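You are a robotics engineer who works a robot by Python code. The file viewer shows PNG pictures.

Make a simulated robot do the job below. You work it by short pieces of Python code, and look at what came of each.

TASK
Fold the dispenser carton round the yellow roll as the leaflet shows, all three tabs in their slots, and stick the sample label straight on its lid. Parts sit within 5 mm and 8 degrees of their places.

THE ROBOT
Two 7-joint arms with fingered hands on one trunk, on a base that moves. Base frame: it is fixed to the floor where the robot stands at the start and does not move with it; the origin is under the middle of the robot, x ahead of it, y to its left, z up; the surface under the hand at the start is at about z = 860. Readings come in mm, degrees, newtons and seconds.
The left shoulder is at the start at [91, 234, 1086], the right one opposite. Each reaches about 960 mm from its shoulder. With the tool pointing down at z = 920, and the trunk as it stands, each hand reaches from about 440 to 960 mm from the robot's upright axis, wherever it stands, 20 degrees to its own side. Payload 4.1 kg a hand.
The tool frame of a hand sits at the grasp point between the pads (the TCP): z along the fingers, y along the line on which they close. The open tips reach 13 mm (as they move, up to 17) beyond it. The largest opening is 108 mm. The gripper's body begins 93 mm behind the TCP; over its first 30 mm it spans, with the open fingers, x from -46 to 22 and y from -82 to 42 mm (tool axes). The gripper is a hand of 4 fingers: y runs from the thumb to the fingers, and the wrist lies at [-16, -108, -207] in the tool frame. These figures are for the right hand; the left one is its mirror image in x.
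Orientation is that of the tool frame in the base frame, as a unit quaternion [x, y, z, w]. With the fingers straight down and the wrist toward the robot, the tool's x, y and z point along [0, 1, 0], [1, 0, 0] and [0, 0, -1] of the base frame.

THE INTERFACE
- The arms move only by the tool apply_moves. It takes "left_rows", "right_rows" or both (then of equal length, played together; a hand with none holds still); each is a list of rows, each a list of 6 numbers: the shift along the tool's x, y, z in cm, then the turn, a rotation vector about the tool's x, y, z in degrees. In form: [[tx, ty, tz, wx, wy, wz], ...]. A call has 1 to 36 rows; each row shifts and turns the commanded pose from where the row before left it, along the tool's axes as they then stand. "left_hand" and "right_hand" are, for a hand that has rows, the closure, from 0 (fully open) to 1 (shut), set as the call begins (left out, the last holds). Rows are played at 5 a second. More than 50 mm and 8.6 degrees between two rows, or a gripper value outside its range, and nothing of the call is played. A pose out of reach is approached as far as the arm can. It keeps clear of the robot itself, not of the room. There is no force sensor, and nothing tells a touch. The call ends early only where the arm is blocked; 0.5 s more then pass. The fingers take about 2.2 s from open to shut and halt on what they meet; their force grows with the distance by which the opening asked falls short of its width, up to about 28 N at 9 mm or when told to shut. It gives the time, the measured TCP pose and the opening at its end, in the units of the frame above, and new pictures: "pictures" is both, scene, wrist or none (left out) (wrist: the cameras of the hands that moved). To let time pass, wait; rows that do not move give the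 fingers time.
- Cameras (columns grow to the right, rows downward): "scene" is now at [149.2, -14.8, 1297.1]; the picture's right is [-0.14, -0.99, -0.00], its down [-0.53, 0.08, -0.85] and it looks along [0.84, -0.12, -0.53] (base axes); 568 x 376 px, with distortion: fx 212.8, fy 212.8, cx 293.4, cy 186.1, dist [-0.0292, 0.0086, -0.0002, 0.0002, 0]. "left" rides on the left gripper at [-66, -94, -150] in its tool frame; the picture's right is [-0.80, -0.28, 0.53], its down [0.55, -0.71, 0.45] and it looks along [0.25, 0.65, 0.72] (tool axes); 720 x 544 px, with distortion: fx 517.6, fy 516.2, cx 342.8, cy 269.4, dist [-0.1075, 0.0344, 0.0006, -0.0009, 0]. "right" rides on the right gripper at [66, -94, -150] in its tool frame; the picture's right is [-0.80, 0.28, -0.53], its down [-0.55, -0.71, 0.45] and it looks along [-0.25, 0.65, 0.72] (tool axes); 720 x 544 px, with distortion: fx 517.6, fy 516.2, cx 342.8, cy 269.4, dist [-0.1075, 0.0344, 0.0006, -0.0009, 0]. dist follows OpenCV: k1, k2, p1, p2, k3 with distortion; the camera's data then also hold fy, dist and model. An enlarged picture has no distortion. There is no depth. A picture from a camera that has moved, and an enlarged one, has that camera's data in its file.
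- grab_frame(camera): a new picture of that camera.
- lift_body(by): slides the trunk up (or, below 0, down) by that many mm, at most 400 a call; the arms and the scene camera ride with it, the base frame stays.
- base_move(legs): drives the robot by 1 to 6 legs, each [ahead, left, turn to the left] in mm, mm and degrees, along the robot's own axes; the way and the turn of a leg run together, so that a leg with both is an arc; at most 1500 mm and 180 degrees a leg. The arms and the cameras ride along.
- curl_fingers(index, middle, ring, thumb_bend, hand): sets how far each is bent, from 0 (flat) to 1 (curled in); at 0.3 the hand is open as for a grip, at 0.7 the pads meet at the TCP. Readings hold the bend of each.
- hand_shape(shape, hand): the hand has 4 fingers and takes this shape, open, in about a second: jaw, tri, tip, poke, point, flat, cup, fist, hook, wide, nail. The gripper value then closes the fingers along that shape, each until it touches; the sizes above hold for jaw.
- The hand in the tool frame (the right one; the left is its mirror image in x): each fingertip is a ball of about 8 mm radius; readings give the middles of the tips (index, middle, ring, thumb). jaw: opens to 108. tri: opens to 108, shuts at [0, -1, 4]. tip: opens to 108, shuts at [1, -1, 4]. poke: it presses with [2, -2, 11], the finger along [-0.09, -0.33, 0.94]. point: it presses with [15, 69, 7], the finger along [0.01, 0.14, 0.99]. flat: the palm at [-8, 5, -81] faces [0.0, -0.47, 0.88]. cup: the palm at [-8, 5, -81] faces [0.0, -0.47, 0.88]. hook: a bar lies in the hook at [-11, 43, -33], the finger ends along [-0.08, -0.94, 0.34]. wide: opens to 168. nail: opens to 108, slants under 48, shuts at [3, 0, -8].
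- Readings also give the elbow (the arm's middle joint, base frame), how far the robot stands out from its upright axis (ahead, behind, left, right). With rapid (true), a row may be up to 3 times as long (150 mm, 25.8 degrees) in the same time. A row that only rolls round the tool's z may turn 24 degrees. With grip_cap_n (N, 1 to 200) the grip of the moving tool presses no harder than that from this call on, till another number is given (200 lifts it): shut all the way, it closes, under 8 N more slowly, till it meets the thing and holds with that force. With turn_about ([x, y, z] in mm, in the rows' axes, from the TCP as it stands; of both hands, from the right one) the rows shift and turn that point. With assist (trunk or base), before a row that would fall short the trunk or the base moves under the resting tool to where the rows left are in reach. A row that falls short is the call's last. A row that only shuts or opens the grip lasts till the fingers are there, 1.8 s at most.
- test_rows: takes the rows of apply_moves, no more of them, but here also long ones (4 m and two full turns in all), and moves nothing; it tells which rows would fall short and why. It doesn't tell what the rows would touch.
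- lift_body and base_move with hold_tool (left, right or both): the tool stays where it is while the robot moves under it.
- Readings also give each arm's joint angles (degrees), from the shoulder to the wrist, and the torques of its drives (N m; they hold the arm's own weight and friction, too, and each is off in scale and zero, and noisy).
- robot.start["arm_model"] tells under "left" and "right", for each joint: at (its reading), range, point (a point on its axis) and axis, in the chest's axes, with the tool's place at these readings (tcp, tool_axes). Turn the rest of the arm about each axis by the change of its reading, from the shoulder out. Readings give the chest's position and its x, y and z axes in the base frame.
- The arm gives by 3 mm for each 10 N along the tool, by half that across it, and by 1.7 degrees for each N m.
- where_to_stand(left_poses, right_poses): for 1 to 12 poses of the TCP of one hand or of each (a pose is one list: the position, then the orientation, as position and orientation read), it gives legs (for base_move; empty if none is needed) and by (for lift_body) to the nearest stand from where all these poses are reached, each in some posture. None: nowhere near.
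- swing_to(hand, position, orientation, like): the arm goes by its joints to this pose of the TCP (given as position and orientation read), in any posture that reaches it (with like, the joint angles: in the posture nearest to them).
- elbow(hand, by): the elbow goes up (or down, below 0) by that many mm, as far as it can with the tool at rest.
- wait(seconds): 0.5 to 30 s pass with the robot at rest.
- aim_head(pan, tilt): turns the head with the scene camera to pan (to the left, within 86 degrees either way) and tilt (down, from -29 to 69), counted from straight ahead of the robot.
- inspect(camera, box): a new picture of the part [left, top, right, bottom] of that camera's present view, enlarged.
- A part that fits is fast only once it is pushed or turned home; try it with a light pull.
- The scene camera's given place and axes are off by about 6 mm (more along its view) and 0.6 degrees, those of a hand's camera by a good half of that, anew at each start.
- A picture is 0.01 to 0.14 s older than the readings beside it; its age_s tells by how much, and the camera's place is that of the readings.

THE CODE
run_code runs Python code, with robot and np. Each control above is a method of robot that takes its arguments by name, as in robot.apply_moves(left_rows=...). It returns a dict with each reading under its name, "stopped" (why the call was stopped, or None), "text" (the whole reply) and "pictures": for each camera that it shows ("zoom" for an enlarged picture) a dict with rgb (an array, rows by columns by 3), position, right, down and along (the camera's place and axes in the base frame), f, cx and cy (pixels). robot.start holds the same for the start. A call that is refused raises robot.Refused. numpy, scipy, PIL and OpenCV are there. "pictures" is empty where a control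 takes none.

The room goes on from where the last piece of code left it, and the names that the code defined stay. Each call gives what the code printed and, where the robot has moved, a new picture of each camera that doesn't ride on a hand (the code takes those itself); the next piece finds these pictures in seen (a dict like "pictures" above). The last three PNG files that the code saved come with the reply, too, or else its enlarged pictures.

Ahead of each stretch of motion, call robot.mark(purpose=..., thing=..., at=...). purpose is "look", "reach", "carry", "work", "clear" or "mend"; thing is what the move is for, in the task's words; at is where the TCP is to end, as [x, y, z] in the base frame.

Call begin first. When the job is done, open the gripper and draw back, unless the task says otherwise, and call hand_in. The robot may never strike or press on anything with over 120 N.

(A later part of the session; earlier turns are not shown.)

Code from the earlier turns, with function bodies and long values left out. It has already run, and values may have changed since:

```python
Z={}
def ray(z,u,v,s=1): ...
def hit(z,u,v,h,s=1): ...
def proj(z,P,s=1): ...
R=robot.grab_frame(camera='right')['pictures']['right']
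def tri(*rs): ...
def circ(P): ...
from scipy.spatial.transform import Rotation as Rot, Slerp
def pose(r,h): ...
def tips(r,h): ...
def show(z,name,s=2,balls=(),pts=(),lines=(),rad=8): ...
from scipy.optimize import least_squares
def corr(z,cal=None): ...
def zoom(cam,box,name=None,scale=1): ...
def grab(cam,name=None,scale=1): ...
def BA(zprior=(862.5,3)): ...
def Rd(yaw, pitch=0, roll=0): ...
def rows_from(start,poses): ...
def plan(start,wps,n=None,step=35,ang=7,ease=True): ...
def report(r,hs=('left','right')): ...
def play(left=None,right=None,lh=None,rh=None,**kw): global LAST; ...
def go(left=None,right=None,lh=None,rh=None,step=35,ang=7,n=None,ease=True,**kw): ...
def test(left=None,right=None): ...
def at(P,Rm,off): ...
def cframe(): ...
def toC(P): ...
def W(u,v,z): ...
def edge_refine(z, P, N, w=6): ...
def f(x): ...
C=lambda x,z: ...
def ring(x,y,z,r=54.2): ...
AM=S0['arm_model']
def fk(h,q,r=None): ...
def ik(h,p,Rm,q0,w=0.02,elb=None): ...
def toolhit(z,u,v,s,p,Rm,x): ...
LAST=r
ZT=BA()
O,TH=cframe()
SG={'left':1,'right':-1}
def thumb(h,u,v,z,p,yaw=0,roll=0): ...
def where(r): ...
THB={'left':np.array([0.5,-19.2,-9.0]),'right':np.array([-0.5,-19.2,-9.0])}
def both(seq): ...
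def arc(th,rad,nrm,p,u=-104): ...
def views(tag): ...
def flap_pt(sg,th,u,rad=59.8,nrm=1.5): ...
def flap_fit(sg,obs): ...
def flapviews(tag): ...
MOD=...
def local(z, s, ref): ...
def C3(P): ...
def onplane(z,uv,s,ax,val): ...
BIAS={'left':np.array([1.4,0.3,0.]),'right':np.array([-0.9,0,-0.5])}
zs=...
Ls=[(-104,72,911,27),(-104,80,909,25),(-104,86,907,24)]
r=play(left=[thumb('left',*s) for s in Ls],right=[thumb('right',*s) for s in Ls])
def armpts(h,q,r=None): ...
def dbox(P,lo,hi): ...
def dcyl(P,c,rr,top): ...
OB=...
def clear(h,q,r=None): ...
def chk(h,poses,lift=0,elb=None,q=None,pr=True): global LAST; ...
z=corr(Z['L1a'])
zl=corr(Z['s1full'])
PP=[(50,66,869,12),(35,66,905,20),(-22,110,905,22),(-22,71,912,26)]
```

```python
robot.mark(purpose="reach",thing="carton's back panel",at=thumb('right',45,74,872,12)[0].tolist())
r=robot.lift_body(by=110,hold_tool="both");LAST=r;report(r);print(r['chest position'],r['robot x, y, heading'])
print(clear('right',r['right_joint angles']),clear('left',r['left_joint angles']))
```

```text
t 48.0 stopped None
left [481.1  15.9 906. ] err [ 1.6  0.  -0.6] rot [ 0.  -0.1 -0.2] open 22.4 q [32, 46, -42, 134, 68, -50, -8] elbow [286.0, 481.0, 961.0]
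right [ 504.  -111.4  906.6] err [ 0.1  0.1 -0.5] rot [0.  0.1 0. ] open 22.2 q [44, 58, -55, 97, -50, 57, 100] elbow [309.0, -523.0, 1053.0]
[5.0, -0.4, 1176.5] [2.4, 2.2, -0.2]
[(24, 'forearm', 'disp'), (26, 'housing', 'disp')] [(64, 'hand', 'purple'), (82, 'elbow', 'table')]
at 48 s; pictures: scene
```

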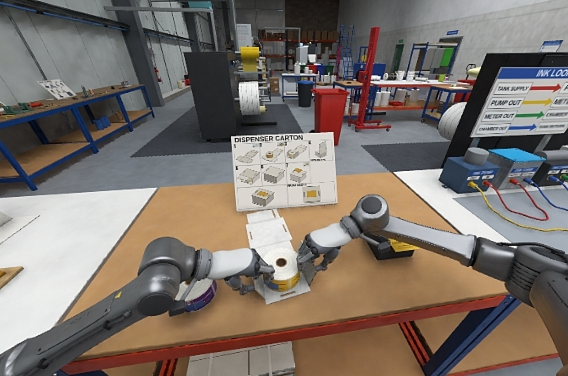

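```python
wp=[(-104,96,908,22),(-98,102,922,19),(-70,100,938,16),(0,92,935,13),(44,80,905,12),(48,76,880,12)]
chk('right',[thumb('right',*s) for s in wp]+[thumb('right',*s) for s in PP]);chk('left',[thumb('left',*s) for s in wp]+[thumb('left',*s) for s in PP])
for h in('left','right'):
    Rm=thumb(h,40,66,905,12,0,20)[1];print(h,'roll+20 tool z in carton',toC(W(0,0,0)+Rm[:,2]),Rm[2,2])
```

```text
right [ 506. -121.  907.] [ 45.  59. -56.  97. -51.  58. 101.] 0.0 elb 1062 [(27, 'housing', 'disp'), (30, 'forearm', 'disp')]
right [ 513. -126.  920.] [ 48.  60. -57.  96. -52.  59. 103.] 0.0 elb 1078 [(48, 'housing', 'disp'), (54, 'forearm', 'disp')]
right [ 540. -120.  935.] [ 54.  58. -58.  92. -53.  61. 106.] 0.0 elb 1093 [(75, 'housing', 'disp'), (80, 'forearm', 'disp')]
right [ 608. -100.  931.] [ 61.  50. -62.  77. -54.  66. 104.] 0.0 elb 1098 [(90, 'forearm', 'disp'), (91, 'housing', 'disp')]
right [649. -81. 901.] [ 63.  43. -64.  64. -54.  68.  99.] 0.0 elb 1086 [(71, 'forearm', 'disp'), (78, 'forearm', 'label')]
right [652. -76. 876.] [ 62.  41. -64.  62. -55.  67.  96.] 0.0 elb 1073 [(51, 'forearm', 'disp'), (60, 'forearm', 'label')]
right [652. -66. 865.] [ 61.  39. -65.  61. -55.  66.  96.] 0.0 elb 1067 [(46, 'forearm', 'disp'), (53, 'forearm', 'label')]
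right [637. -68. 904.] [ 59.  42. -60.  66. -50.  67.  96.] 0.0 elb 1061 [(45, 'forearm', 'disp'), (51, 'forearm', 'label')]
right [ 589. -121.  904.] [ 51.  51. -56.  78. -48.  66.  95.] 0.0 elb 1056 [(26, 'forearm', 'disp'), (27, 'housing', 'disp')]
right [582. -83. 913.] [ 51.  48. -56.  79. -47.  63.  96.] 0.0 elb 1043 [(25, 'forearm', 'disp'), (29, 'forearm', 'label')]
left [478.  26. 907.] [ 33.  47. -42. 134.  69. -51.  -7.] 0.0 elb 969 [(66, 'hand', 'purple'), (87, 'elbow', 'table')]
left [483.  33. 920.] [ 36.  48. -42. 134.  71. -54.  -5.] 0.0 elb 985 [(84, 'hand', 'purple'), (93, 'elbow', 'table')]
left [511.  36. 935.] [ 41.  48. -42. 130.  75. -57.  -5.] 0.0 elb 1006 [(97, 'elbow', 'table'), (105, 'hand', 'purple')]
left [581.  40. 931.] [ 48.  45. -42. 116.  81. -60. -14.] 0.0 elb 1023 [(103, 'elbow', 'table'), (106, 'hand', 'purple')]
left [626.  36. 900.] [ 50.  40. -44. 105.  83. -60. -22.] 0.0 elb 1019 [(88, 'cam', 'purple'), (88, 'hand', 'purple')]
left [631.  33. 875.] [ 49.  39. -45. 102.  82. -58. -24.] 0.0 elb 1008 [(63, 'cam', 'purple'), (71, 'hand', 'purple')]
left [635.  23. 864.] [ 49.  37. -46. 101.  81. -58. -24.] 0.0 elb 1003 [(54, 'cam', 'purple'), (71, 'hand', 'purple')]
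left [620.  20. 903.] [ 46.  40. -41. 106.  85. -54. -25.] 0.0 elb 997 [(73, 'cam', 'purple'), (76, 'elbow', 'table')]
left [556.  54. 904.] [ 37.  47. -38. 120.  83. -52. -22.] 0.0 elb 985 [(63, 'hand', 'purple'), (69, 'cam', 'purple')]
left [563.  15. 912.] [ 38.  42. -39. 118.  81. -50. -20.] 0.0 elb 972 [(65, 'hand', 'purple'), (67, 'cam', 'purple')]
left roll+20 tool z in carton [ 0.3 -0.2] -0.919158082448998
right roll+20 tool z in carton [-0.3  0.2] -0.919158082448998
at 48 s; pictures: none, as the robot has not moved
```

```python
def th2(h,u,v,z,p,rho=0,yaw=0):
    # rho>0: hand leans toward the robot (turn about the carton's cross axis)
    Rm=Rot.from_rotvec(-np.radians(rho)*(W(0,1,0)-W(0,0,0))).as_matrix()@Rd(TH-SG[h]*(90+yaw),p)
    return at(W(u,SG[h]*v,z)-BIAS[h],Rm,THB[h])
print(th2('left',0,0,0,0,30)[1][:,2])
def bk(phi,rad=75,nrm=5.3,du=0): t=np.radians(phi);return du+rad*np.cos(t)-nrm*np.sin(t),863+rad*np.sin(t)+nrm*np.cos(t)
for h in('right','left'):
    ps=[th2(h,bk(f)[0],75.5,bk(f)[1],12,max(0,f*0.6)) for f in (0,30,60,88)]
    ps+=[th2(h,50,135,935,20,20),th2(h,85,130,925,30,-25),th2(h,80,100,925,35,-30),th2(h,10,100,940,35,-20),th2(h,-25,100,915,35,0),th2(h,-25,70,910,35,0),th2(h,-25,70,902,35,0)]
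    chk(h,ps)
    if h=='right':
        print('elbow up');chk(h,ps[-4:],elb=1100)
        print('yaw');chk(h,[th2(h,-25,100,915,35,0,15),th2(h,-25,70,902,35,0,15),th2(h,-25,70,902,35,0,-15),th2(h,-25,45,902,35,0,0)],elb=1100)
```

```text
[ 0.5  0.1 -0.9]
right [679. -71. 864.] [ 64.  36. -66.  52. -53.  69.  92.] 0.0 elb 1071 [(48, 'forearm', 'disp'), (58, 'forearm', 'label')]
right [668. -73. 901.] [ 59.  46. -60.  74. -60.  54.  91.] 0.0 elb 1074 [(65, 'forearm', 'disp'), (68, 'forearm', 'label')]
right [640. -78. 927.] [ 52.  53. -56.  92. -69.  39.  88.] 0.0 elb 1067 [(68, 'forearm', 'disp'), (69, 'forearm', 'label')]
right [606. -84. 935.] [ 42.  58. -52. 105. -77.  25.  82.] 0.0 elb 1048 [(47, 'housing', 'disp'), (48, 'forearm', 'label')]
right [ 665. -133.  934.] [ 53.  50. -51.  73. -52.  62.  80.] 0.0 elb 1062 [(49, 'housing', 'disp'), (57, 'forearm', 'disp')]
right [ 698. -123.  927.] [  78.   25. -147.   18.   44.  102.   82.] 2.4 elb 1103 [(57, 'forearm', 'disp'), (72, 'housing', 'table')]
right [690. -94. 929.] [  78.   23. -144.   21.   46.  100.   86.] 0.0 elb 1099 [(44, 'forearm', 'disp'), (50, 'housing', 'table')]
right [ 620. -106.  944.] [  94.   44. -139.   73.   36.   75.   61.] 0.0 elb 1244 [(27, 'housing', 'disp'), (40, 'forearm', 'disp')]
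right [ 584. -112.  919.] [  92.   54. -133.   91.   33.   58.   37.] 0.0 elb 1251 [(0, 'housing', 'disp'), (31, 'forearm', 'disp')]
right [579. -83. 914.] [  92.   52. -131.   93.   34.   54.   36.] 0.0 elb 1247 [(7, 'housing', 'disp'), (31, 'forearm', 'disp')]
right [579. -83. 906.] [  91.   52. -131.   92.   34.   55.   35.] 0.0 elb 1241 [(0, 'housing', 'disp'), (24, 'forearm', 'disp')]
elbow up
right [ 620. -106.  944.] [ 64.  47. -79.  62. -15.  74.  93.] 0.0 elb 1100 [(18, 'forearm', 'disp'), (28, 'housing', 'disp')]
right [ 584. -112.  919.] [ 58.  57. -78.  81. -16.  59.  74.] 0.0 elb 1100 [(-1, 'forearm', 'disp'), (8, 'housing', 'disp')]
right [579. -83. 914.] [ 60.  55. -80.  83. -15.  54.  73.] 0.0 elb 1100 [(-1, 'forearm', 'disp'), (2, 'housing', 'disp')]
right [579. -83. 906.] [ 60.  55. -82.  83. -14.  54.  71.] 0.0 elb 1100 [(-7, 'forearm', 'disp'), (-5, 'housing', 'disp')]
yaw
right [ 579. -114.  919.] [ 63.  50. -81.  69. -18.  77.  70.] 0.0 elb 1100 [(1, 'forearm', 'disp'), (18, 'housing', 'disp')]
right [574. -84. 906.] [ 64.  48. -85.  70. -16.  73.  68.] 0.0 elb 1100 [(4, 'forearm', 'disp'), (16, 'housing', 'disp')]
right [585. -82. 906.] [ 56.  60. -80.  95. -10.  34.  72.] 0.0 elb 1100 [(-9, 'forearm', 'disp'), (-9, 'housing', 'disp')]
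right [575. -58. 906.] [ 61.  53. -83.  84. -13.  51.  72.] 0.0 elb 1100 [(6, 'forearm', 'disp'), (7, 'housing', 'disp')]
left [658.  37. 863.] [ 50.  36. -43.  95.  84. -60. -30.] 0.0 elb 1002 [(54, 'cam', 'purple'), (78, 'elbow', 'table')]
left [647.  35. 900.] [ 45.  38. -43. 111.  63. -57. -24.] 0.0 elb 986 [(62, 'cam', 'purple'), (67, 'elbow', 'table')]
left [619.  30. 926.] [ 38.  37. -44. 124.  39. -58. -22.] 0.0 elb 949 [(48, 'elbow', 'table'), (55, 'cam', 'purple')]
left [585.  24. 935.] [ 29.  34. -47. 131.  16. -57. -26.] 0.0 elb 903 [(49, 'elbow', 'table'), (51, 'cam', 'purple')]
left [624.  91. 933.] [ 35.  41. -27. 118.  73. -60. -36.] 0.0 elb 957 [(66, 'elbow', 'table'), (74, 'cam', 'purple')]
left [659.  92. 927.] [ 44.  31. -17.  82. 104. -78. -31.] 0.0 elb 971 [(50, 'elbow', 'table'), (91, 'forearm', 'table')]
left [660.  62. 928.] [ 43.  28. -17.  81. 105. -74. -28.] 0.0 elb 958 [(38, 'elbow', 'table'), (76, 'forearm', 'purple')]
left [591.  50. 944.] [ 34.  31. -17. 105.  98. -68. -23.] 0.0 elb 923 [(32, 'elbow', 'table'), (60, 'forearm', 'table')]
left [555.  43. 919.] [ 25.  31. -19. 119.  85. -62. -33.] 0.0 elb 892 [(44, 'forearm', 'table'), (46, 'elbow', 'table')]
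left [560.  14. 914.] [ 27.  28. -22. 117.  81. -61. -31.] 0.0 elb 887 [(34, 'elbow', 'table'), (34, 'forearm', 'table')]
left [560.  14. 906.] [ 26.  28. -22. 117.  81. -61. -33.] 0.0 elb 885 [(32, 'forearm', 'table'), (35, 'elbow', 'table')]
at 48 s; pictures: none, as the robot has not moved
```

```python
BIAS={'left':np.array([1.0,0,0.]),'right':np.array([0,0,0.])}
wp=[(-104,97,908,22),(-98,103,922,19),(-70,102,940,16),(0,98,937,13),(62,90,910,12),(75,86,880,12)]
robot.mark(purpose="reach",thing="carton's back and lid",at=thumb('right',*wp[-1])[0].tolist())
r=go(left=[thumb('left',*s) for s in wp],right=[thumb('right',*s) for s in wp],step=24);where(r)
def views(tag):
    Z['L'+tag]=grab('left','a.png',1.5);Z['R'+tag]=grab('right','b.png',1.5)
    Z['s'+tag]=zoom('scene',[225,205,335,310],'c.png',2)
views('18')
```

```text
t 50.9 stopped None
left [657.2  47.5 875.4] err [1.  0.2 0.2] rot [-0.1 -0.4  0.2] open 20.7 q [51, 40, -45, 98, 86, -59, -29] elbow [386.0, 419.0, 1022.0]
right [681.6 -80.7 875.8] err [2.1 0.8 0.6] rot [-0.2  0.1  0.1] open 20.9 q [64, 38, -65, 54, -53, 70, 93] elbow [426.0, -384.0, 1076.0]
left thumb [74.5 86. ] 880.6 idx [73.  48.8] 885.9 [-0.2, -18.9, -9.4] [-1.5, 18.6, -6.8] [19.58, 7.45, 12.83, 3.83, -0.63, 0.87, 0.41]
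right thumb [ 76.8 -85.2] 880.7 idx [ 75.4 -48. ] 888.4 [-0.1, -18.8, -9.1] [1.4, 19.2, -8.7] [28.68, 10.29, 7.15, 2.14, 1.52, 0.08, 0.54]
at 51 s; pictures: scene, a.png, b.png, c.png
```

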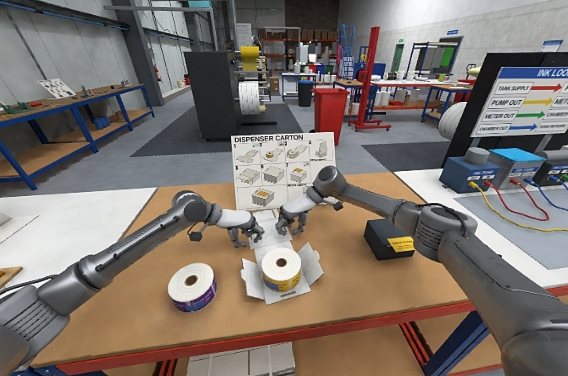

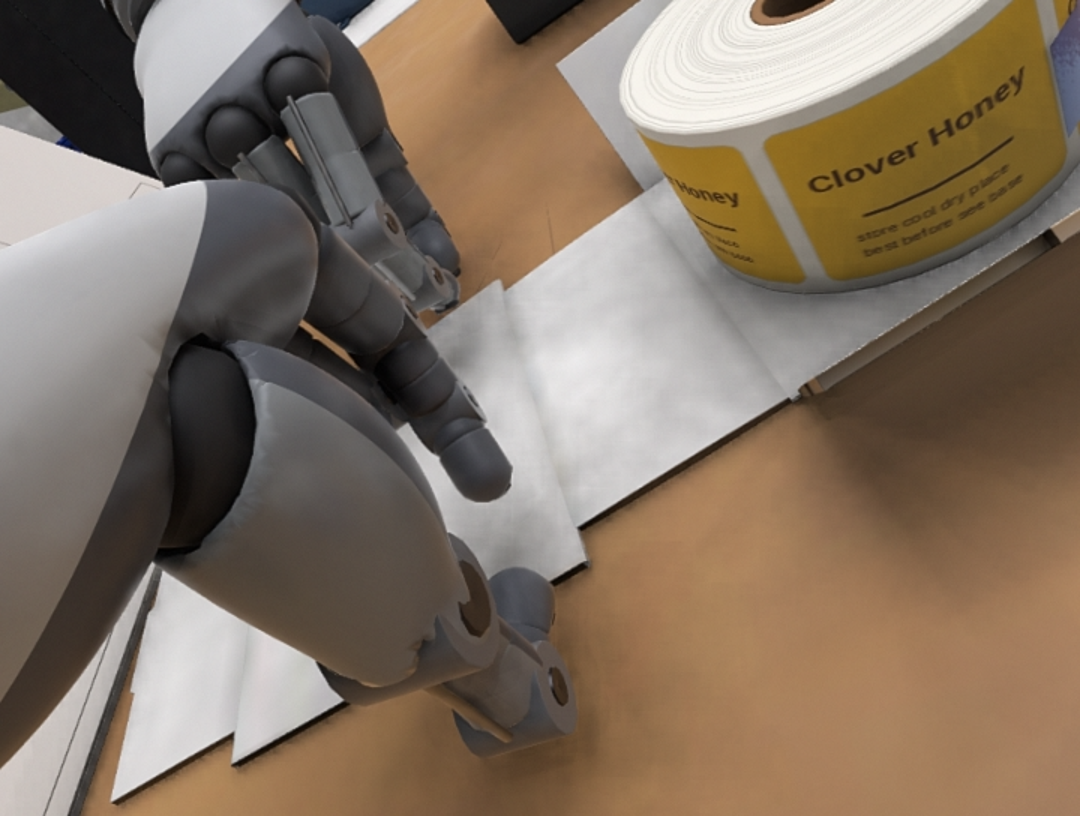

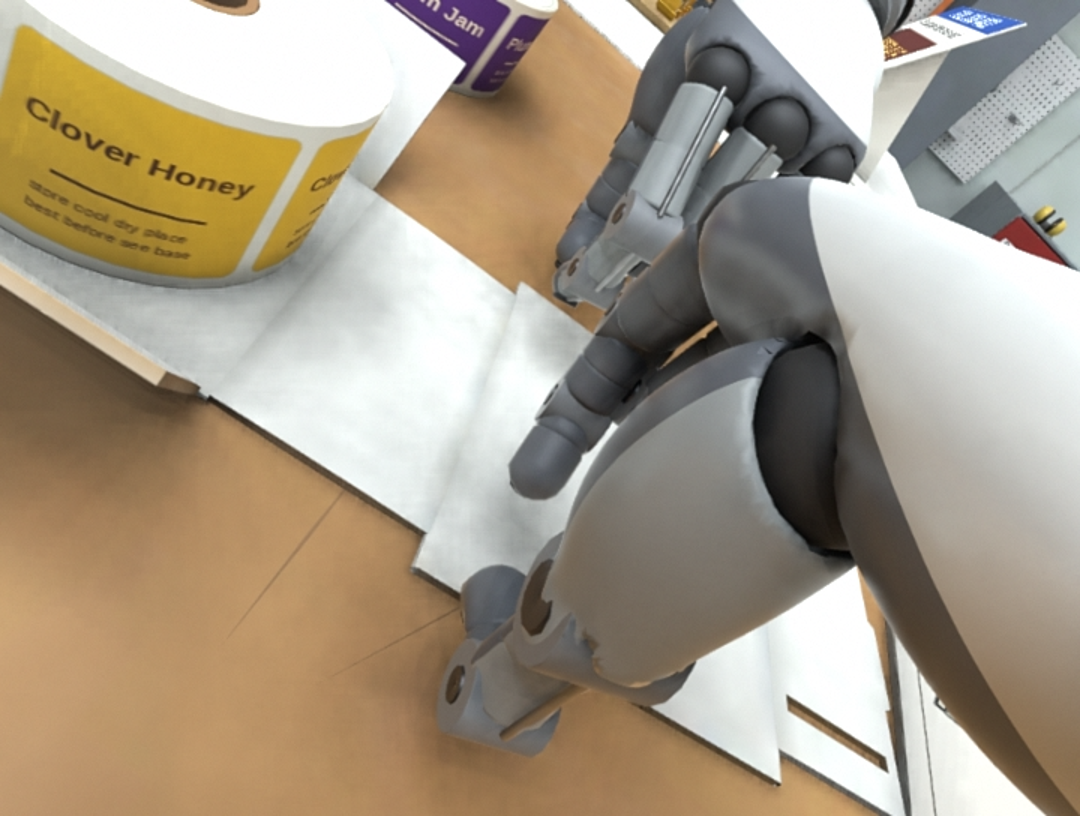

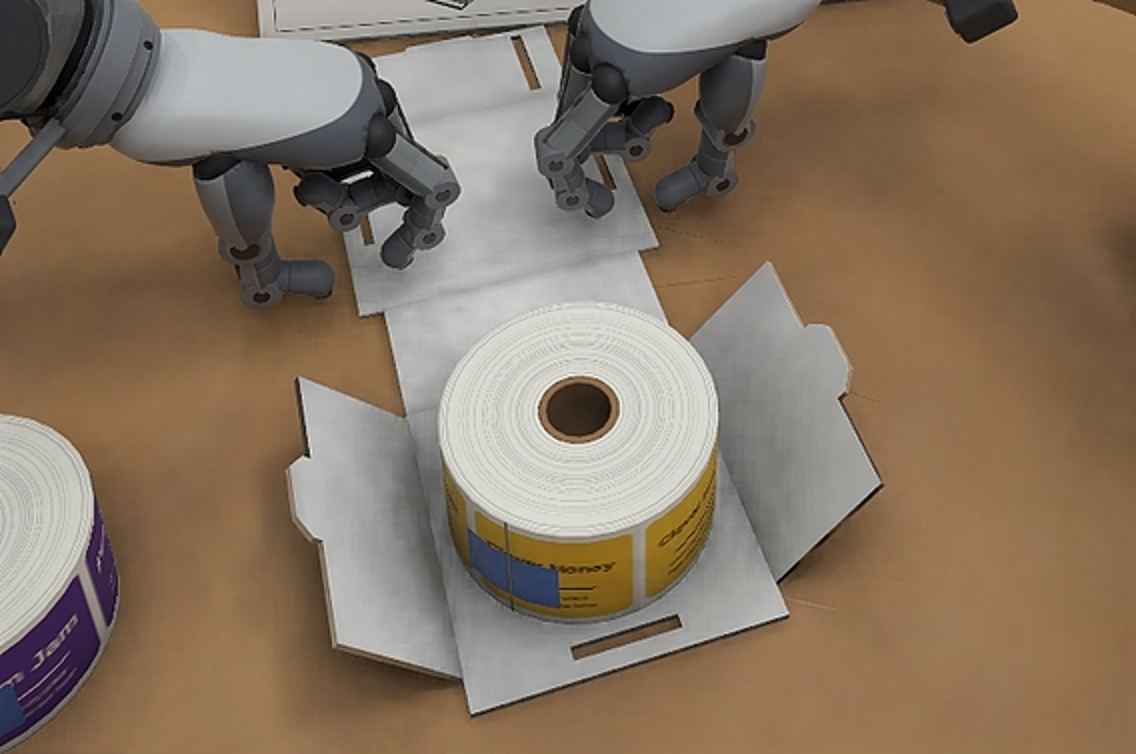

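```python
zs=local(Z['s18'],2,{'baseFL':(470,714),'baseFR':(789,614),'s1':(570,648),'s2':(678,614),'s3':(683,627),'s4':(575,661),'lidNL':(358,313),'lidNR':(659,246),'frFR':(544,26)})
for k,p,u in (('LsF',(339,642),-118.7),('LsB',(300,377),-1.8),('RsF',(880,484),-118.7),('RsB',(767,262),-1.8)):
    P=onplane(zs,p,2,0,u);print(k,P,np.degrees(np.arctan2(P[2]-863,abs(P[1])-61))-1.2,np.hypot(P[2]-863,abs(P[1])-61))
for nm,pp in (('L18',{'lidNL':(588,561),'lidNR':(499,279),'lidFL':(232,765),'frFL':(111,800)}),('R18',{'lidNR':(412,567),'lidNL':(522,283),'lidFR':(780,781)})):
    print(nm,{k:(toC(hit(corr(Z[nm]),*p,ZT,1.5))-MOD[k]).round(1).tolist() for k,p in pp.items()})
print('roll',onplane(zs,(579,409),2,2,917.3))
```

```text
shift of carton [-1.4 -0.6 -0.5  0.5] rms 0.6349803146555018
LsF [-118.7  100.6  907.8] 47.319255516172944 59.75112771409866
LsB [ -1.8 100.6 906.4] 46.371767821908 58.73016564491019
RsF [-118.7 -100.9  907.3] 46.78722463752123 59.57556213061843
RsB [  -1.8 -101.1  906.6] 46.19489320678774 59.23329733102855
L18 {'lidNL': [0.7, -0.7], 'lidNR': [-0.5, -0.3], 'lidFL': [-0.0, -2.0], 'frFL': [0.4, -3.6]}
R18 {'lidNR': [-0.4, -2.4], 'lidNL': [2.1, -2.2], 'lidFR': [-0.5, -2.0]}
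roll [-59.4  -0.3 917.3]
at 51 s; pictures: none, as the robot has not moved
```

```python
def reframe(du,dv,dth,about=-60):
    global O,TH
    c=W(about+du,dv,0)[:2];TH+=dth;a=np.radians(TH);O=c-about*np.array([np.cos(a),np.sin(a)])
reframe(-0.5,-0.4,-0.5);print(O,TH)
BIAS={'left':np.array([0.8,0,0.]),'right':np.array([1.5,0.3,0.2])}
seq=[(75,85,873,12),(75,83,869.3,12),(75,80.5,868.8,12),(75,78,868.8,12),(75,75.3,868.8,12)]
robot.mark(purpose="reach",thing="carton's back and lid",at=thumb('right',*seq[-1])[0].tolist())
r=play(**both(seq));where(r)
Z['L19']=zoom('left',[270,300,470,500],'a.png',1.2);Z['R19']=zoom('right',[230,300,430,500],'b.png',1.2)
```

```text
[594.6 -30.8] 9.326352648512563
t 52.4 stopped None
left [659.2  36.4 864.2] err [0.7 1.2 0.2] rot [-0.1 -0.1 -0. ] open 22.4 q [51, 38, -46, 96, 85, -58, -29] elbow [385.0, 408.0, 1016.0]
right [675.4 -73.6 864.2] err [-0.1 -0.6  0.4] rot [0.  0.  0.2] open 23.2 q [63, 38, -65, 55, -54, 68, 94] elbow [422.0, -384.0, 1067.0]
left thumb [74.8 79.1] 867.5 idx [73.2 39.1] 874.7 [0.2, -22.0, -8.1] [-1.5, 18.6, -6.8] [19.98, 6.08, 11.86, 3.55, -0.68, 1.42, 0.18]
right thumb [ 72.8 -78.5] 866.3 idx [ 71.5 -38.3] 876.7 [-0.1, -22.2, -6.9] [1.4, 19.2, -8.7] [27.57, 7.02, 6.92, 2.99, 1.57, -0.2, 0.44]
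at 52 s; pictures: scene, a.png, b.png
```

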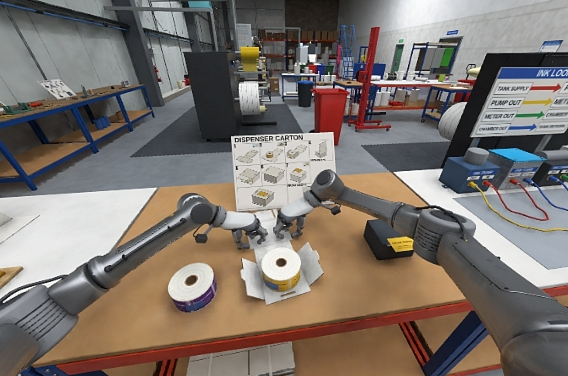

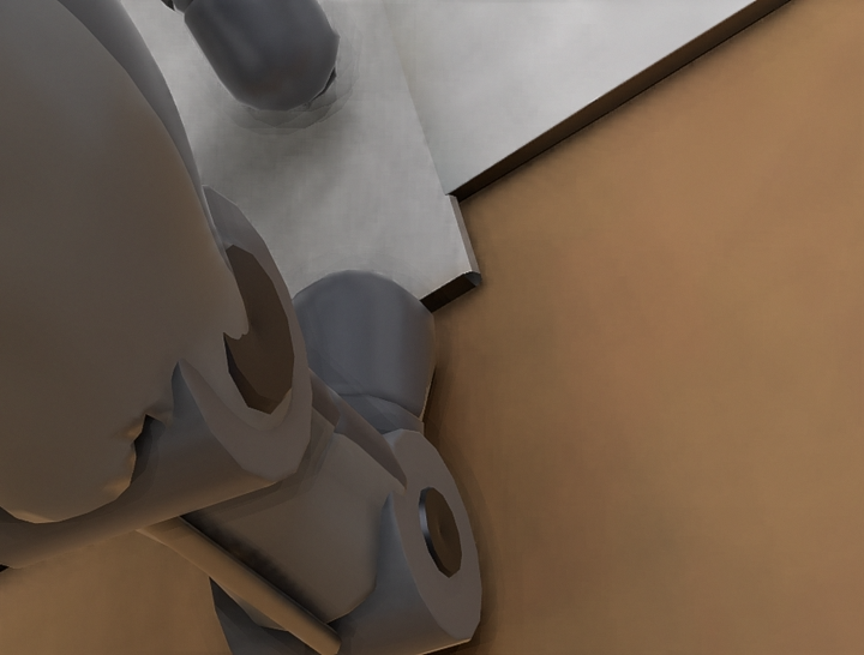

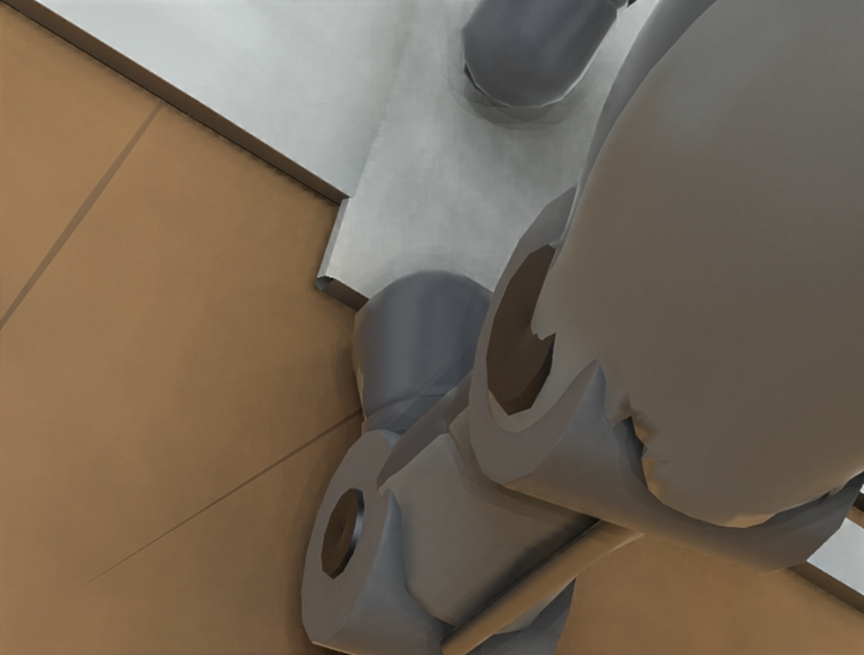

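```python
BIAS={'left':np.array([0.8,0,0.]),'right':np.array([0,0,0.2])}
RAD={'left':75,'right':73.5}
def chain(phis,v=74.2,du=-4):
    out={}
    for h in SG:
        out[h]=[]
        for f in phis:
            d=du
            if isinstance(f,tuple): f,d=f
            u,z=bk(f,RAD[h],5.8,d);out[h].append(th2(h,u,v,z,12,f*0.62))
    return out
P=chain([(0.3,-1.5),(1,-4),4,9,15,22,30])
robot.mark(purpose="work",thing="carton's back and lid",at=P['right'][-1][0].tolist())
r=play(**P);where(r)
def views(tag):
    Z['L'+tag]=grab('left','a.png',1.3);Z['R'+tag]=grab('right','b.png',1.3)
    Z['s'+tag]=zoom('scene',[205,170,355,310],'c.png',2)
views('20')
```

```text
t 54.3 stopped None
left [644.6  35.3 900.1] err [ 1.1  3.7 -0.7] rot [ 0.2  0.1 -0.1] open 21.9 q [47, 42, -47, 113, 63, -53, -22] elbow [363.0, 436.0, 1005.0]
right [660.1 -76.1 900. ] err [-0.2 -1.8  0.1] rot [0.1 0.2 0.2] open 22.7 q [58, 48, -60, 78, -61, 52, 93] elbow [389.0, -448.0, 1074.0]
left thumb [58.8 79.5] 903.5 idx [55.3 40.3] 909.5 [-0.1, -21.1, -8.1] [-1.5, 18.6, -6.8] [19.87, 3.01, 12.92, 5.64, -0.62, 3.33, 0.37]
right thumb [ 56.2 -77.7] 903.3 idx [ 52.1 -38.3] 911.4 [-0.1, -21.2, -8.0] [1.4, 19.2, -8.7] [27.0, 3.96, 8.92, 5.71, 2.45, -0.4, 0.54]
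at 54 s; pictures: scene, a.png, b.png, c.png
```

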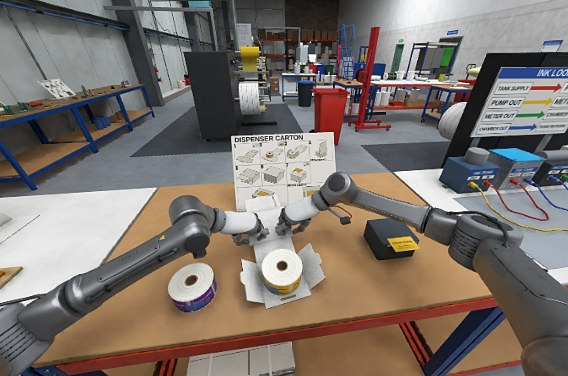

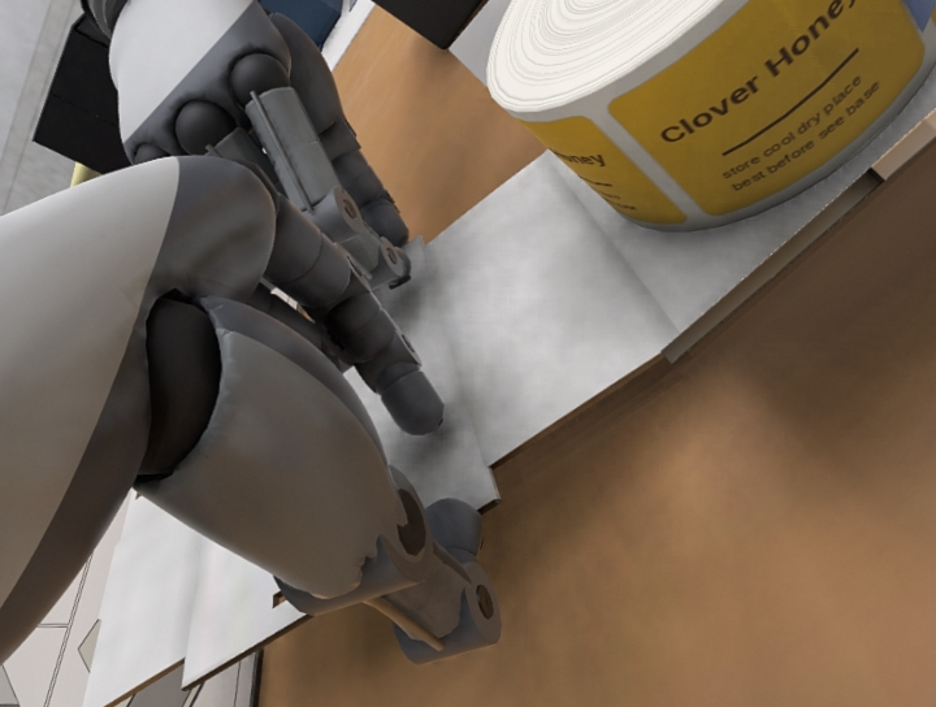

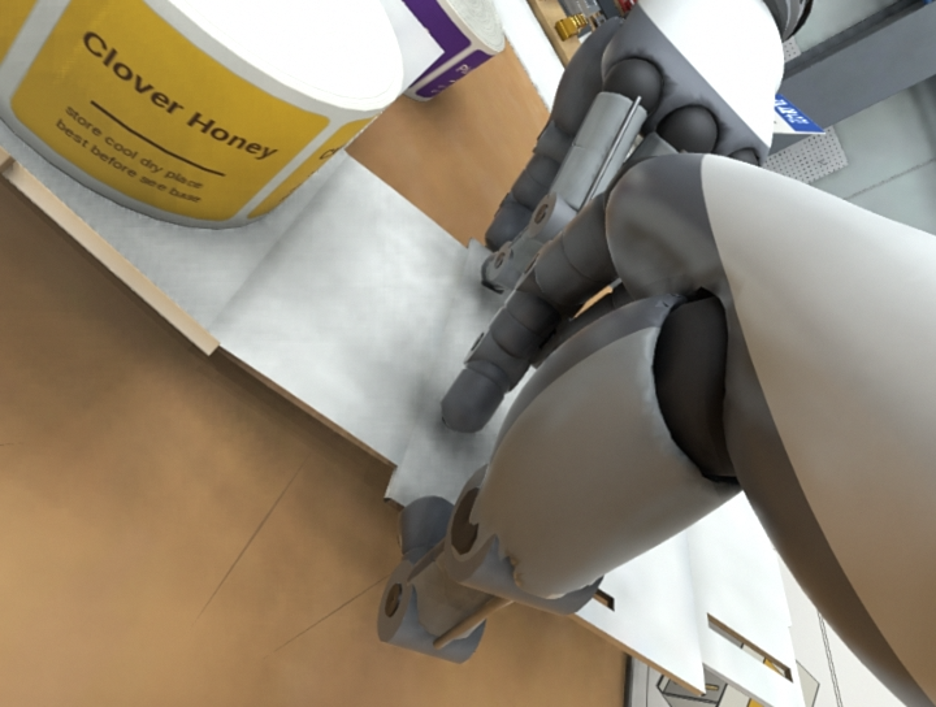

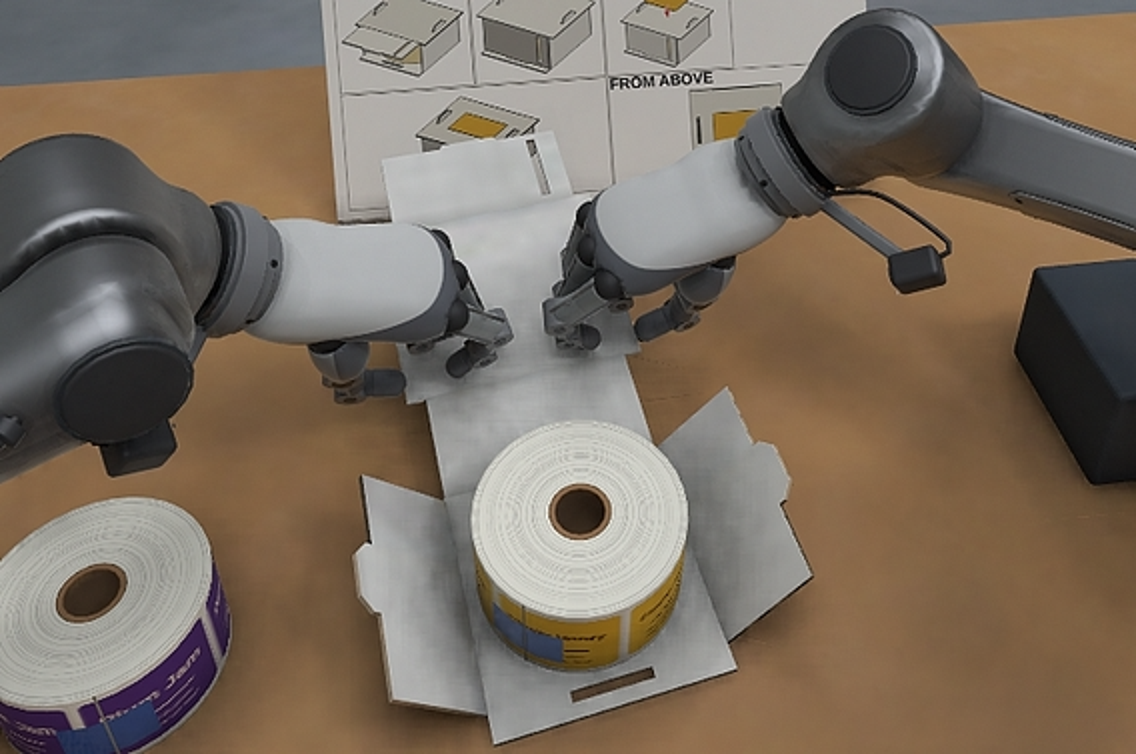

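```python
P=chain([39,49,59,69,78,85,90],v=74.5)
robot.mark(purpose="work",thing="carton's back and lid",at=P['right'][-1][0].tolist())
r=play(**P);where(r);print(clear('right',r['right_joint angles']),clear('left',r['left_joint angles']))
views('21')
```

```text
t 56.3 stopped None
left [579.8  25.7 932.9] err [ 0.7  4.4 -2. ] rot [ 0.  -0.4 -0.2] open 22.0 q [31, 38, -52, 132, 10, -53, -21] elbow [286.0, 437.0, 919.0]
right [599.1 -87.8 932.7] err [ 1.8 -2.9 -0.5] rot [0.4 0.2 0.4] open 22.6 q [41, 60, -53, 108, -80, 20, 82] elbow [295.0, -530.0, 1050.0]
left thumb [-9.5 79.4] 935.6 idx [-14.9  41.4] 937.7 [-0.1, -19.8, -9.2] [-1.5, 18.6, -6.8] [15.14, 0.71, 8.41, 9.71, -1.26, 3.29, 0.39]
right thumb [ -8.2 -78. ] 934.5 idx [-15.7 -39.9] 938.6 [0.3, -19.8, -8.0] [1.4, 19.2, -8.7] [20.21, 5.32, 7.3, 7.93, 1.79, -0.35, 0.55]
[(45, 'housing', 'disp'), (47, 'forearm', 'disp')] [(53, 'cam', 'purple'), (54, 'elbow', 'table')]
at 56 s; pictures: scene, a.png, b.png, c.png
```

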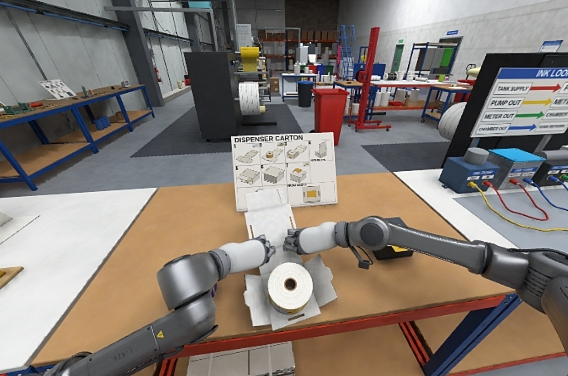

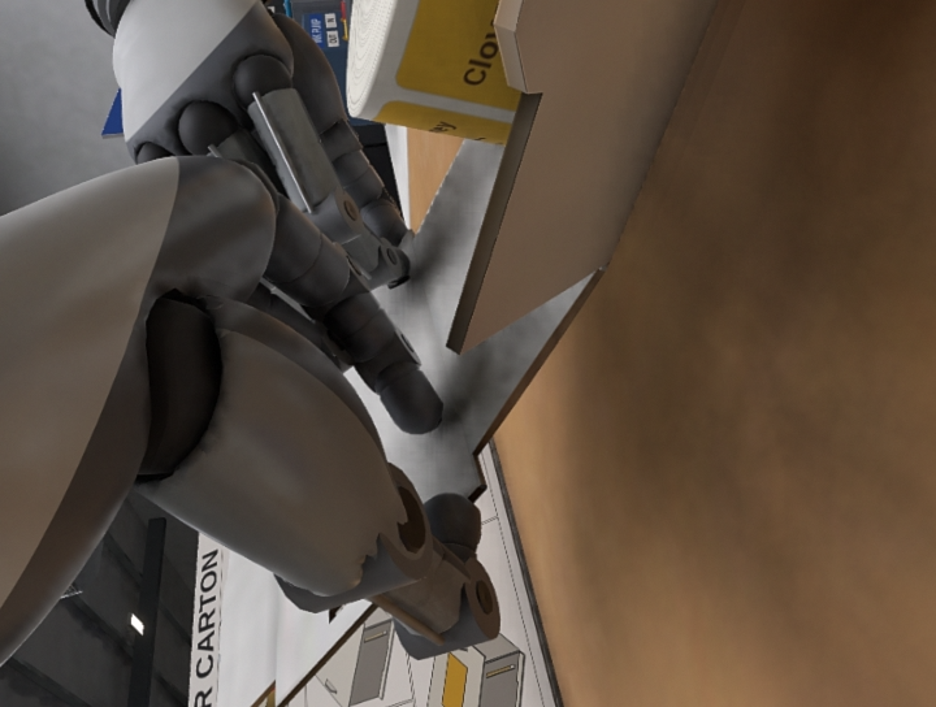

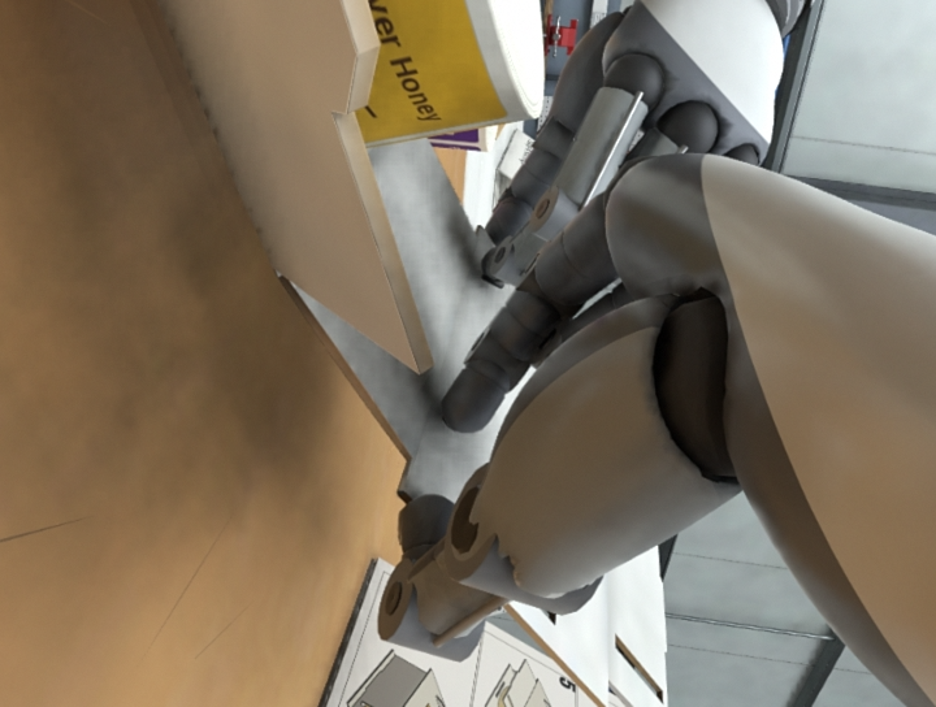

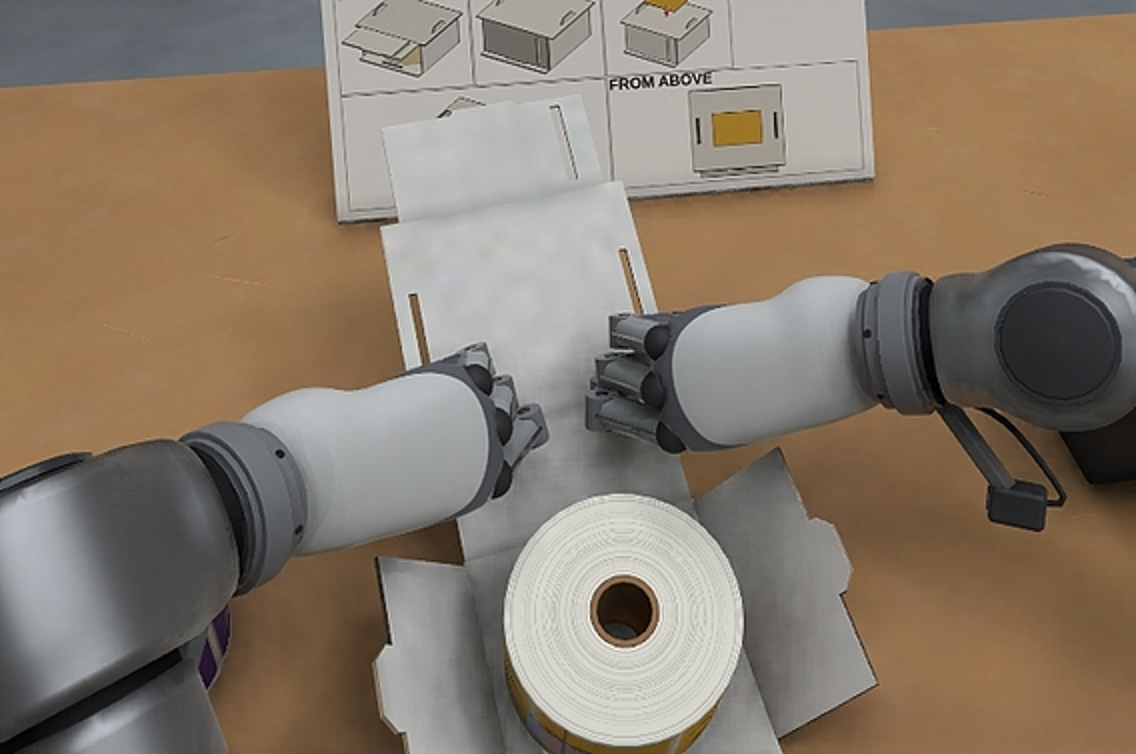

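```python
Z['s21b']=zoom('scene',[225,235,355,345],'a.png',2)
Z['s21c']=zoom('scene',[255,285,325,340],'b.png',2)
```

```text
at 56 s; pictures: a.png, b.png
```

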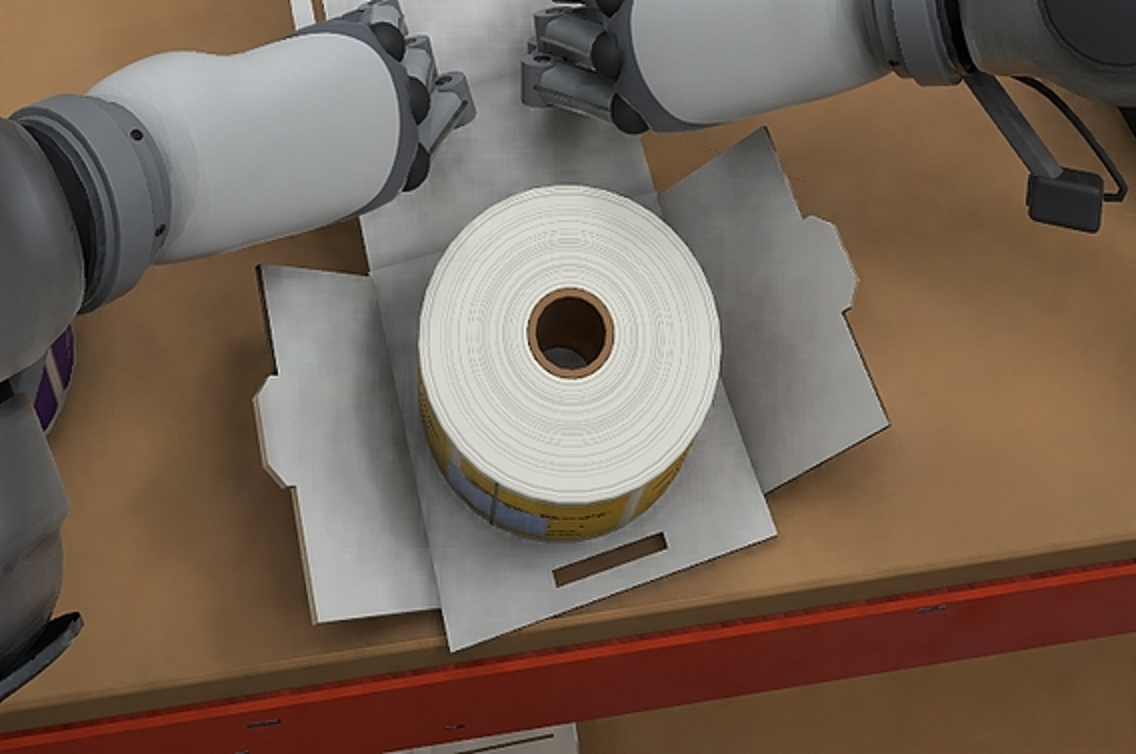

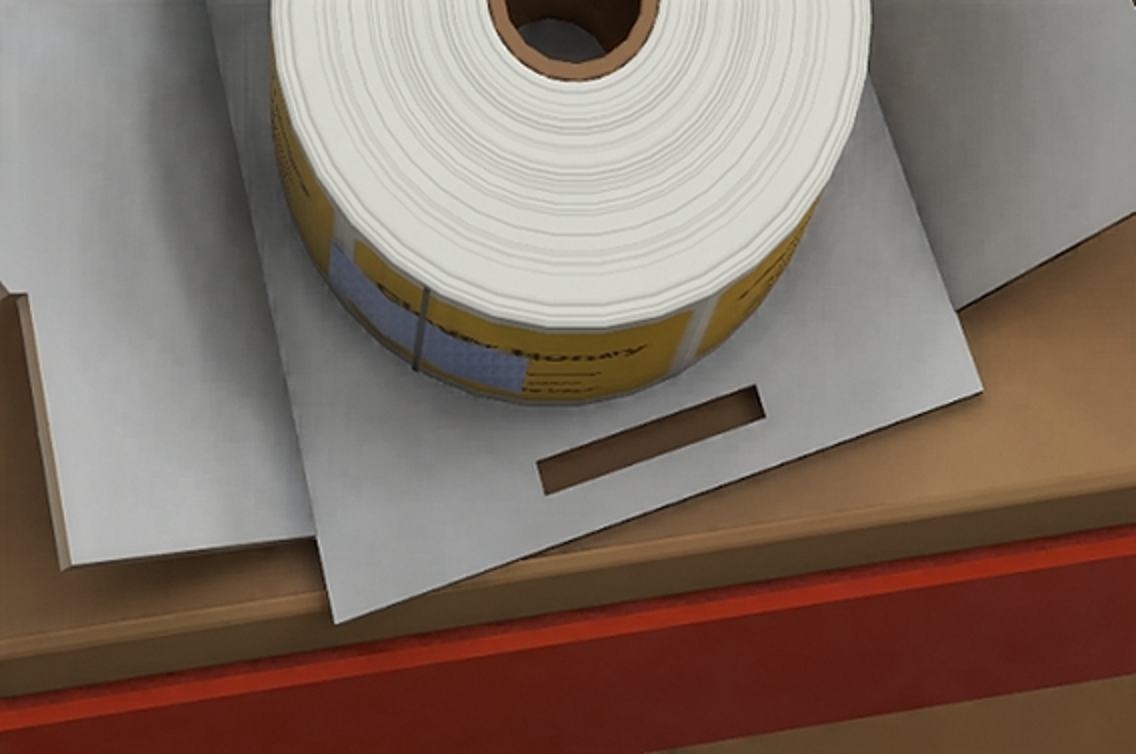

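```python
T2=1.22;HB=61.0;HL=123.0
def Ry(a): return Rot.from_euler('y',a,degrees=True).as_matrix()
def Rx(a): return Rot.from_euler('x',a,degrees=True).as_matrix()
def cpt(S,part,a,b,n):
    # S: x,y,z,yaw,tilt,roll,left,right,back,lid,front ; a: along flat u (from the part's hinge), b: v (side flaps: out from hinge), n: toward inner face
    if part=='base': p=np.array([a,b,n])
    elif part=='L': p=np.array([0,61,0])+Rx(S[6])@[a,b,n]
    elif part=='R': p=np.array([0,-61,0])+Rx(-S[7])@[a,-b,n]
    else:
        o=np.zeros(3);ang=S[8]
        if part in('lid','front'): o=o+Ry(-ang)@[HB,0,0];ang+=S[9]
        if part=='front': o=o+Ry(-ang)@[HL,0,0];ang+=S[10]
        p=o+Ry(-ang)@[a,b,n]
    return np.array(S[:3])+Rot.from_euler('ZYX',[S[3],-S[4],S[5]],degrees=True).as_matrix()@p
KP={'baseFL':('base',-132.2,61),'baseFR':('base',-132.2,-61),'s1':('base',-119.2,21),'s2':('base',-119.2,-21),'s3':('base',-124.7,-21),'s4':('base',-124.7,21),'baseBL':('base',0,61),'baseBR':('base',0,-61),
'LsF':('L',-118.8,59.7),'LsB':('L',-1.8,59.7),'RsF':('R',-118.8,59.7),'RsB':('R',-1.8,59.7),'lidNL':('lid',-0.5,71.8),'lidNR':('lid',-0.5,-71.8),'lidFL':('lid',123.4,71.8),'lidFR':('lid',123.4,-71.8),
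'frFL':('front',59.7,60.8),'frFR':('front',59.7,-60.8),'sl1':('lid',82,63.2),'sl2':('lid',82,58.5),'sl3':('lid',42.1,58.5),'sl4':('lid',42.1,63.2),'sr1':('lid',82,-58.5),'sr2':('lid',82,-63.2),'sr3':('lid',42.1,-63.2),'sr4':('lid',42.1,-58.5),
'core':('base',-60,0)}
for s_,pt_ in (('L','L'),('R','R')):
    for nm_,a_,b_ in (('t1',-42.2,59.7),('t2',-42.2,63.7),('t3',-49.6,70.8),('t4',-71.2,70.8),('t5',-78.4,63.7),('t6',-78.4,59.7)): KP[s_+nm_]=(pt_,a_,b_)
def kp(S,k):
    n=T2
    if k.endswith('_o'): k=k[:-2];n=-T2
    if k.endswith('_m'): k=k[:-2];n=0
    if k=='core': n=T2+53
    return cpt(S,*KP[k],n)
NM=['x','y','z','yaw','tilt','roll','L','R','back','lid','front']
def cfit(S0_,obs,sig):
    Zc=[(corr(z),s,pp) for z,s,pp in obs];S0_=np.array(S0_,float);sig=np.array(sig,float)
    def f(x):
        S=x[:11];out=[]
        for j,(z,s,pp) in enumerate(Zc):
            d=x[11+3*j:14+3*j]
            for k,p in pp.items():
                P=kp(S,k)+d;out+=list((proj(z,P,s)[0]-p)/(z['f']*s)*((P-z['position'])@z['along'])/0.35)
        return np.r_[out,(S-S0_)/sig,x[11:]/0.7]
    sol=least_squares(f,np.r_[S0_,np.zeros(3*len(obs))],loss='soft_l1',f_scale=2);S=sol.x[:11];cov=np.linalg.pinv(sol.jac.T@sol.jac)
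    print(', '.join(f'{n} {v:.1f}±{cov[i,i]**.5:.1f}' for i,(n,v) in enumerate(zip(NM,S))),'cams',sol.x[11:])
    i=0
    for z,s,pp in Zc:
        for k in pp:
            e=sol.fun[i:i+2]*0.35;i+=2
            if np.abs(e).max()>0.9: print('   off',z['cam'],k,e)
    return S
S=cfit([560,-35,900,9.3,18,0,47,47,30,0,0],[(Z['s21b'],2,{'baseFL':(451,652),'baseFR':(777,534),'s1':(552,571),'s2':(663,533),'s3':(668,548),'s4':(557,587),'LsF':(318,622),'LsB':(262,264),'RsF':(888,424),'RsB':(764,126),'core':(571,333)}),
 (Z['s21'],2,{'lidFL':(381,227),'lidFR':(623,181),'frFL':(383,128),'frFR':(582,94),'LsB':(379,557),'RsB':(779,447)}),
 (Z['L21'],1.3,{'LsB_o':(460,353),'lidNL_o':(486,488),'lidFL':(275,695)}),(Z['R21'],1.3,{'RsB_o':(419,374),'lidNR_o':(398,494)})],[50,50,50,10,30,5,10,10,40,20,10])
for k in('baseFL','baseFR','baseBL','baseBR','core','lidNL','lidNR'): print(k,kp(S,k),C3(kp(S,k)))
z=corr(Z['s21c']);print('table edge',hit(z,0,645,861.8,2),hit(z,1130,476,861.8,2))
```

```text
x 526.9±0.5, y -43.4±0.5, z 897.9±0.5, yaw 9.8±0.1, tilt 15.5±0.3, roll 0.1±0.2, L 46.1±0.3, R 46.3±0.4, back 13.2±0.6, lid 6.0±0.6, front 0.4±1.0 cams [ 0.1  0.5 -0.2 -0.4  0.4 -0.1  0.7 -0.7  0.6 -0.4 -0.2 -0.2]
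   off left lidNL_o [ 0.1 -2. ]
   off left lidFL [0.  2.4]
baseFL [390.7  -5.  863.8] [-197.    58.6  863.8]
baseFR [ 411.4 -125.2  863.5] [-196.   -63.4  863.5]
baseBL [516.2  16.6 899.1] [-69.6  59.5 899.1]
baseBR [ 537.  -103.6  898.9] [-68.7 -62.5 898.9]
core [455.7 -55.8 934. ] [-141.1   -2.1  934. ]
lidNL [566.4  36.2 928. ] [-17.   70.7 928. ]
lidNR [ 590.8 -105.3  927.7] [-15.9 -72.9 927.7]
table edge [396.8  52.4 861.8] [ 394.1 -147.1  861.8]
at 56 s; pictures: none, as the robot has not moved
```

```python
S21=S.copy()
S20=cfit([580,-35,875,9.3,5,0,47,47,15,0,0],[(Z['s20'],2,{'baseFL':(493,744),'baseFR':(737,669),'s1':(570,691),'s2':(653,667),'s3':(656,677),'s4':(574,702),'LsF':(393,701),'LsB':(363,475),'RsF':(813,575),'RsB':(726,387),'core':(580,511),'lidNL':(407,404),'lidNR':(640,350),'frFL':(382,159),'frFR':(553,131)}),
 (Z['L20'],1.3,{'lidNL':(500,498),'lidFL':(182,685)}),(Z['R20'],1.3,{'lidNR':(386,497),'lidFR':(704,694)})],[50,50,50,10,30,5,10,10,40,20,10])
print(C3(kp(S20,'baseFL')),C3(kp(S20,'baseBL')))
for h in SG:
    T=tips(LAST,h)[3];o=cpt(S21,'lid',0,0,0);A=np.stack([cpt(S21,'lid',1,0,0)-o,cpt(S21,'lid',0,1,0)-o,cpt(S21,'lid',0,0,1)-o],1);print(h,'thumb in lid frame',A.T@(T-o))
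```

```text
x 584.3±0.6, y -31.3±0.5, z 875.9±0.9, yaw 9.0±0.1, tilt 6.2±0.3, roll 0.2±0.2, L 45.6±0.4, R 46.3±0.5, back 11.1±1.1, lid -0.3±1.0, front -1.3±0.9 cams [-0.5  0.3  0.5  0.2 -0.4  0.1  0.2  0.1 -0.6]
   off scene lidNR [1.2 0.6]
[-141.4   62.9  863. ] [-10.   62.2 877.4]
left thumb in lid frame [10.  80.5  3.1]
right thumb in lid frame [  9.6 -76.9   2.5]
at 56 s; pictures: none, as the robot has not moved
```

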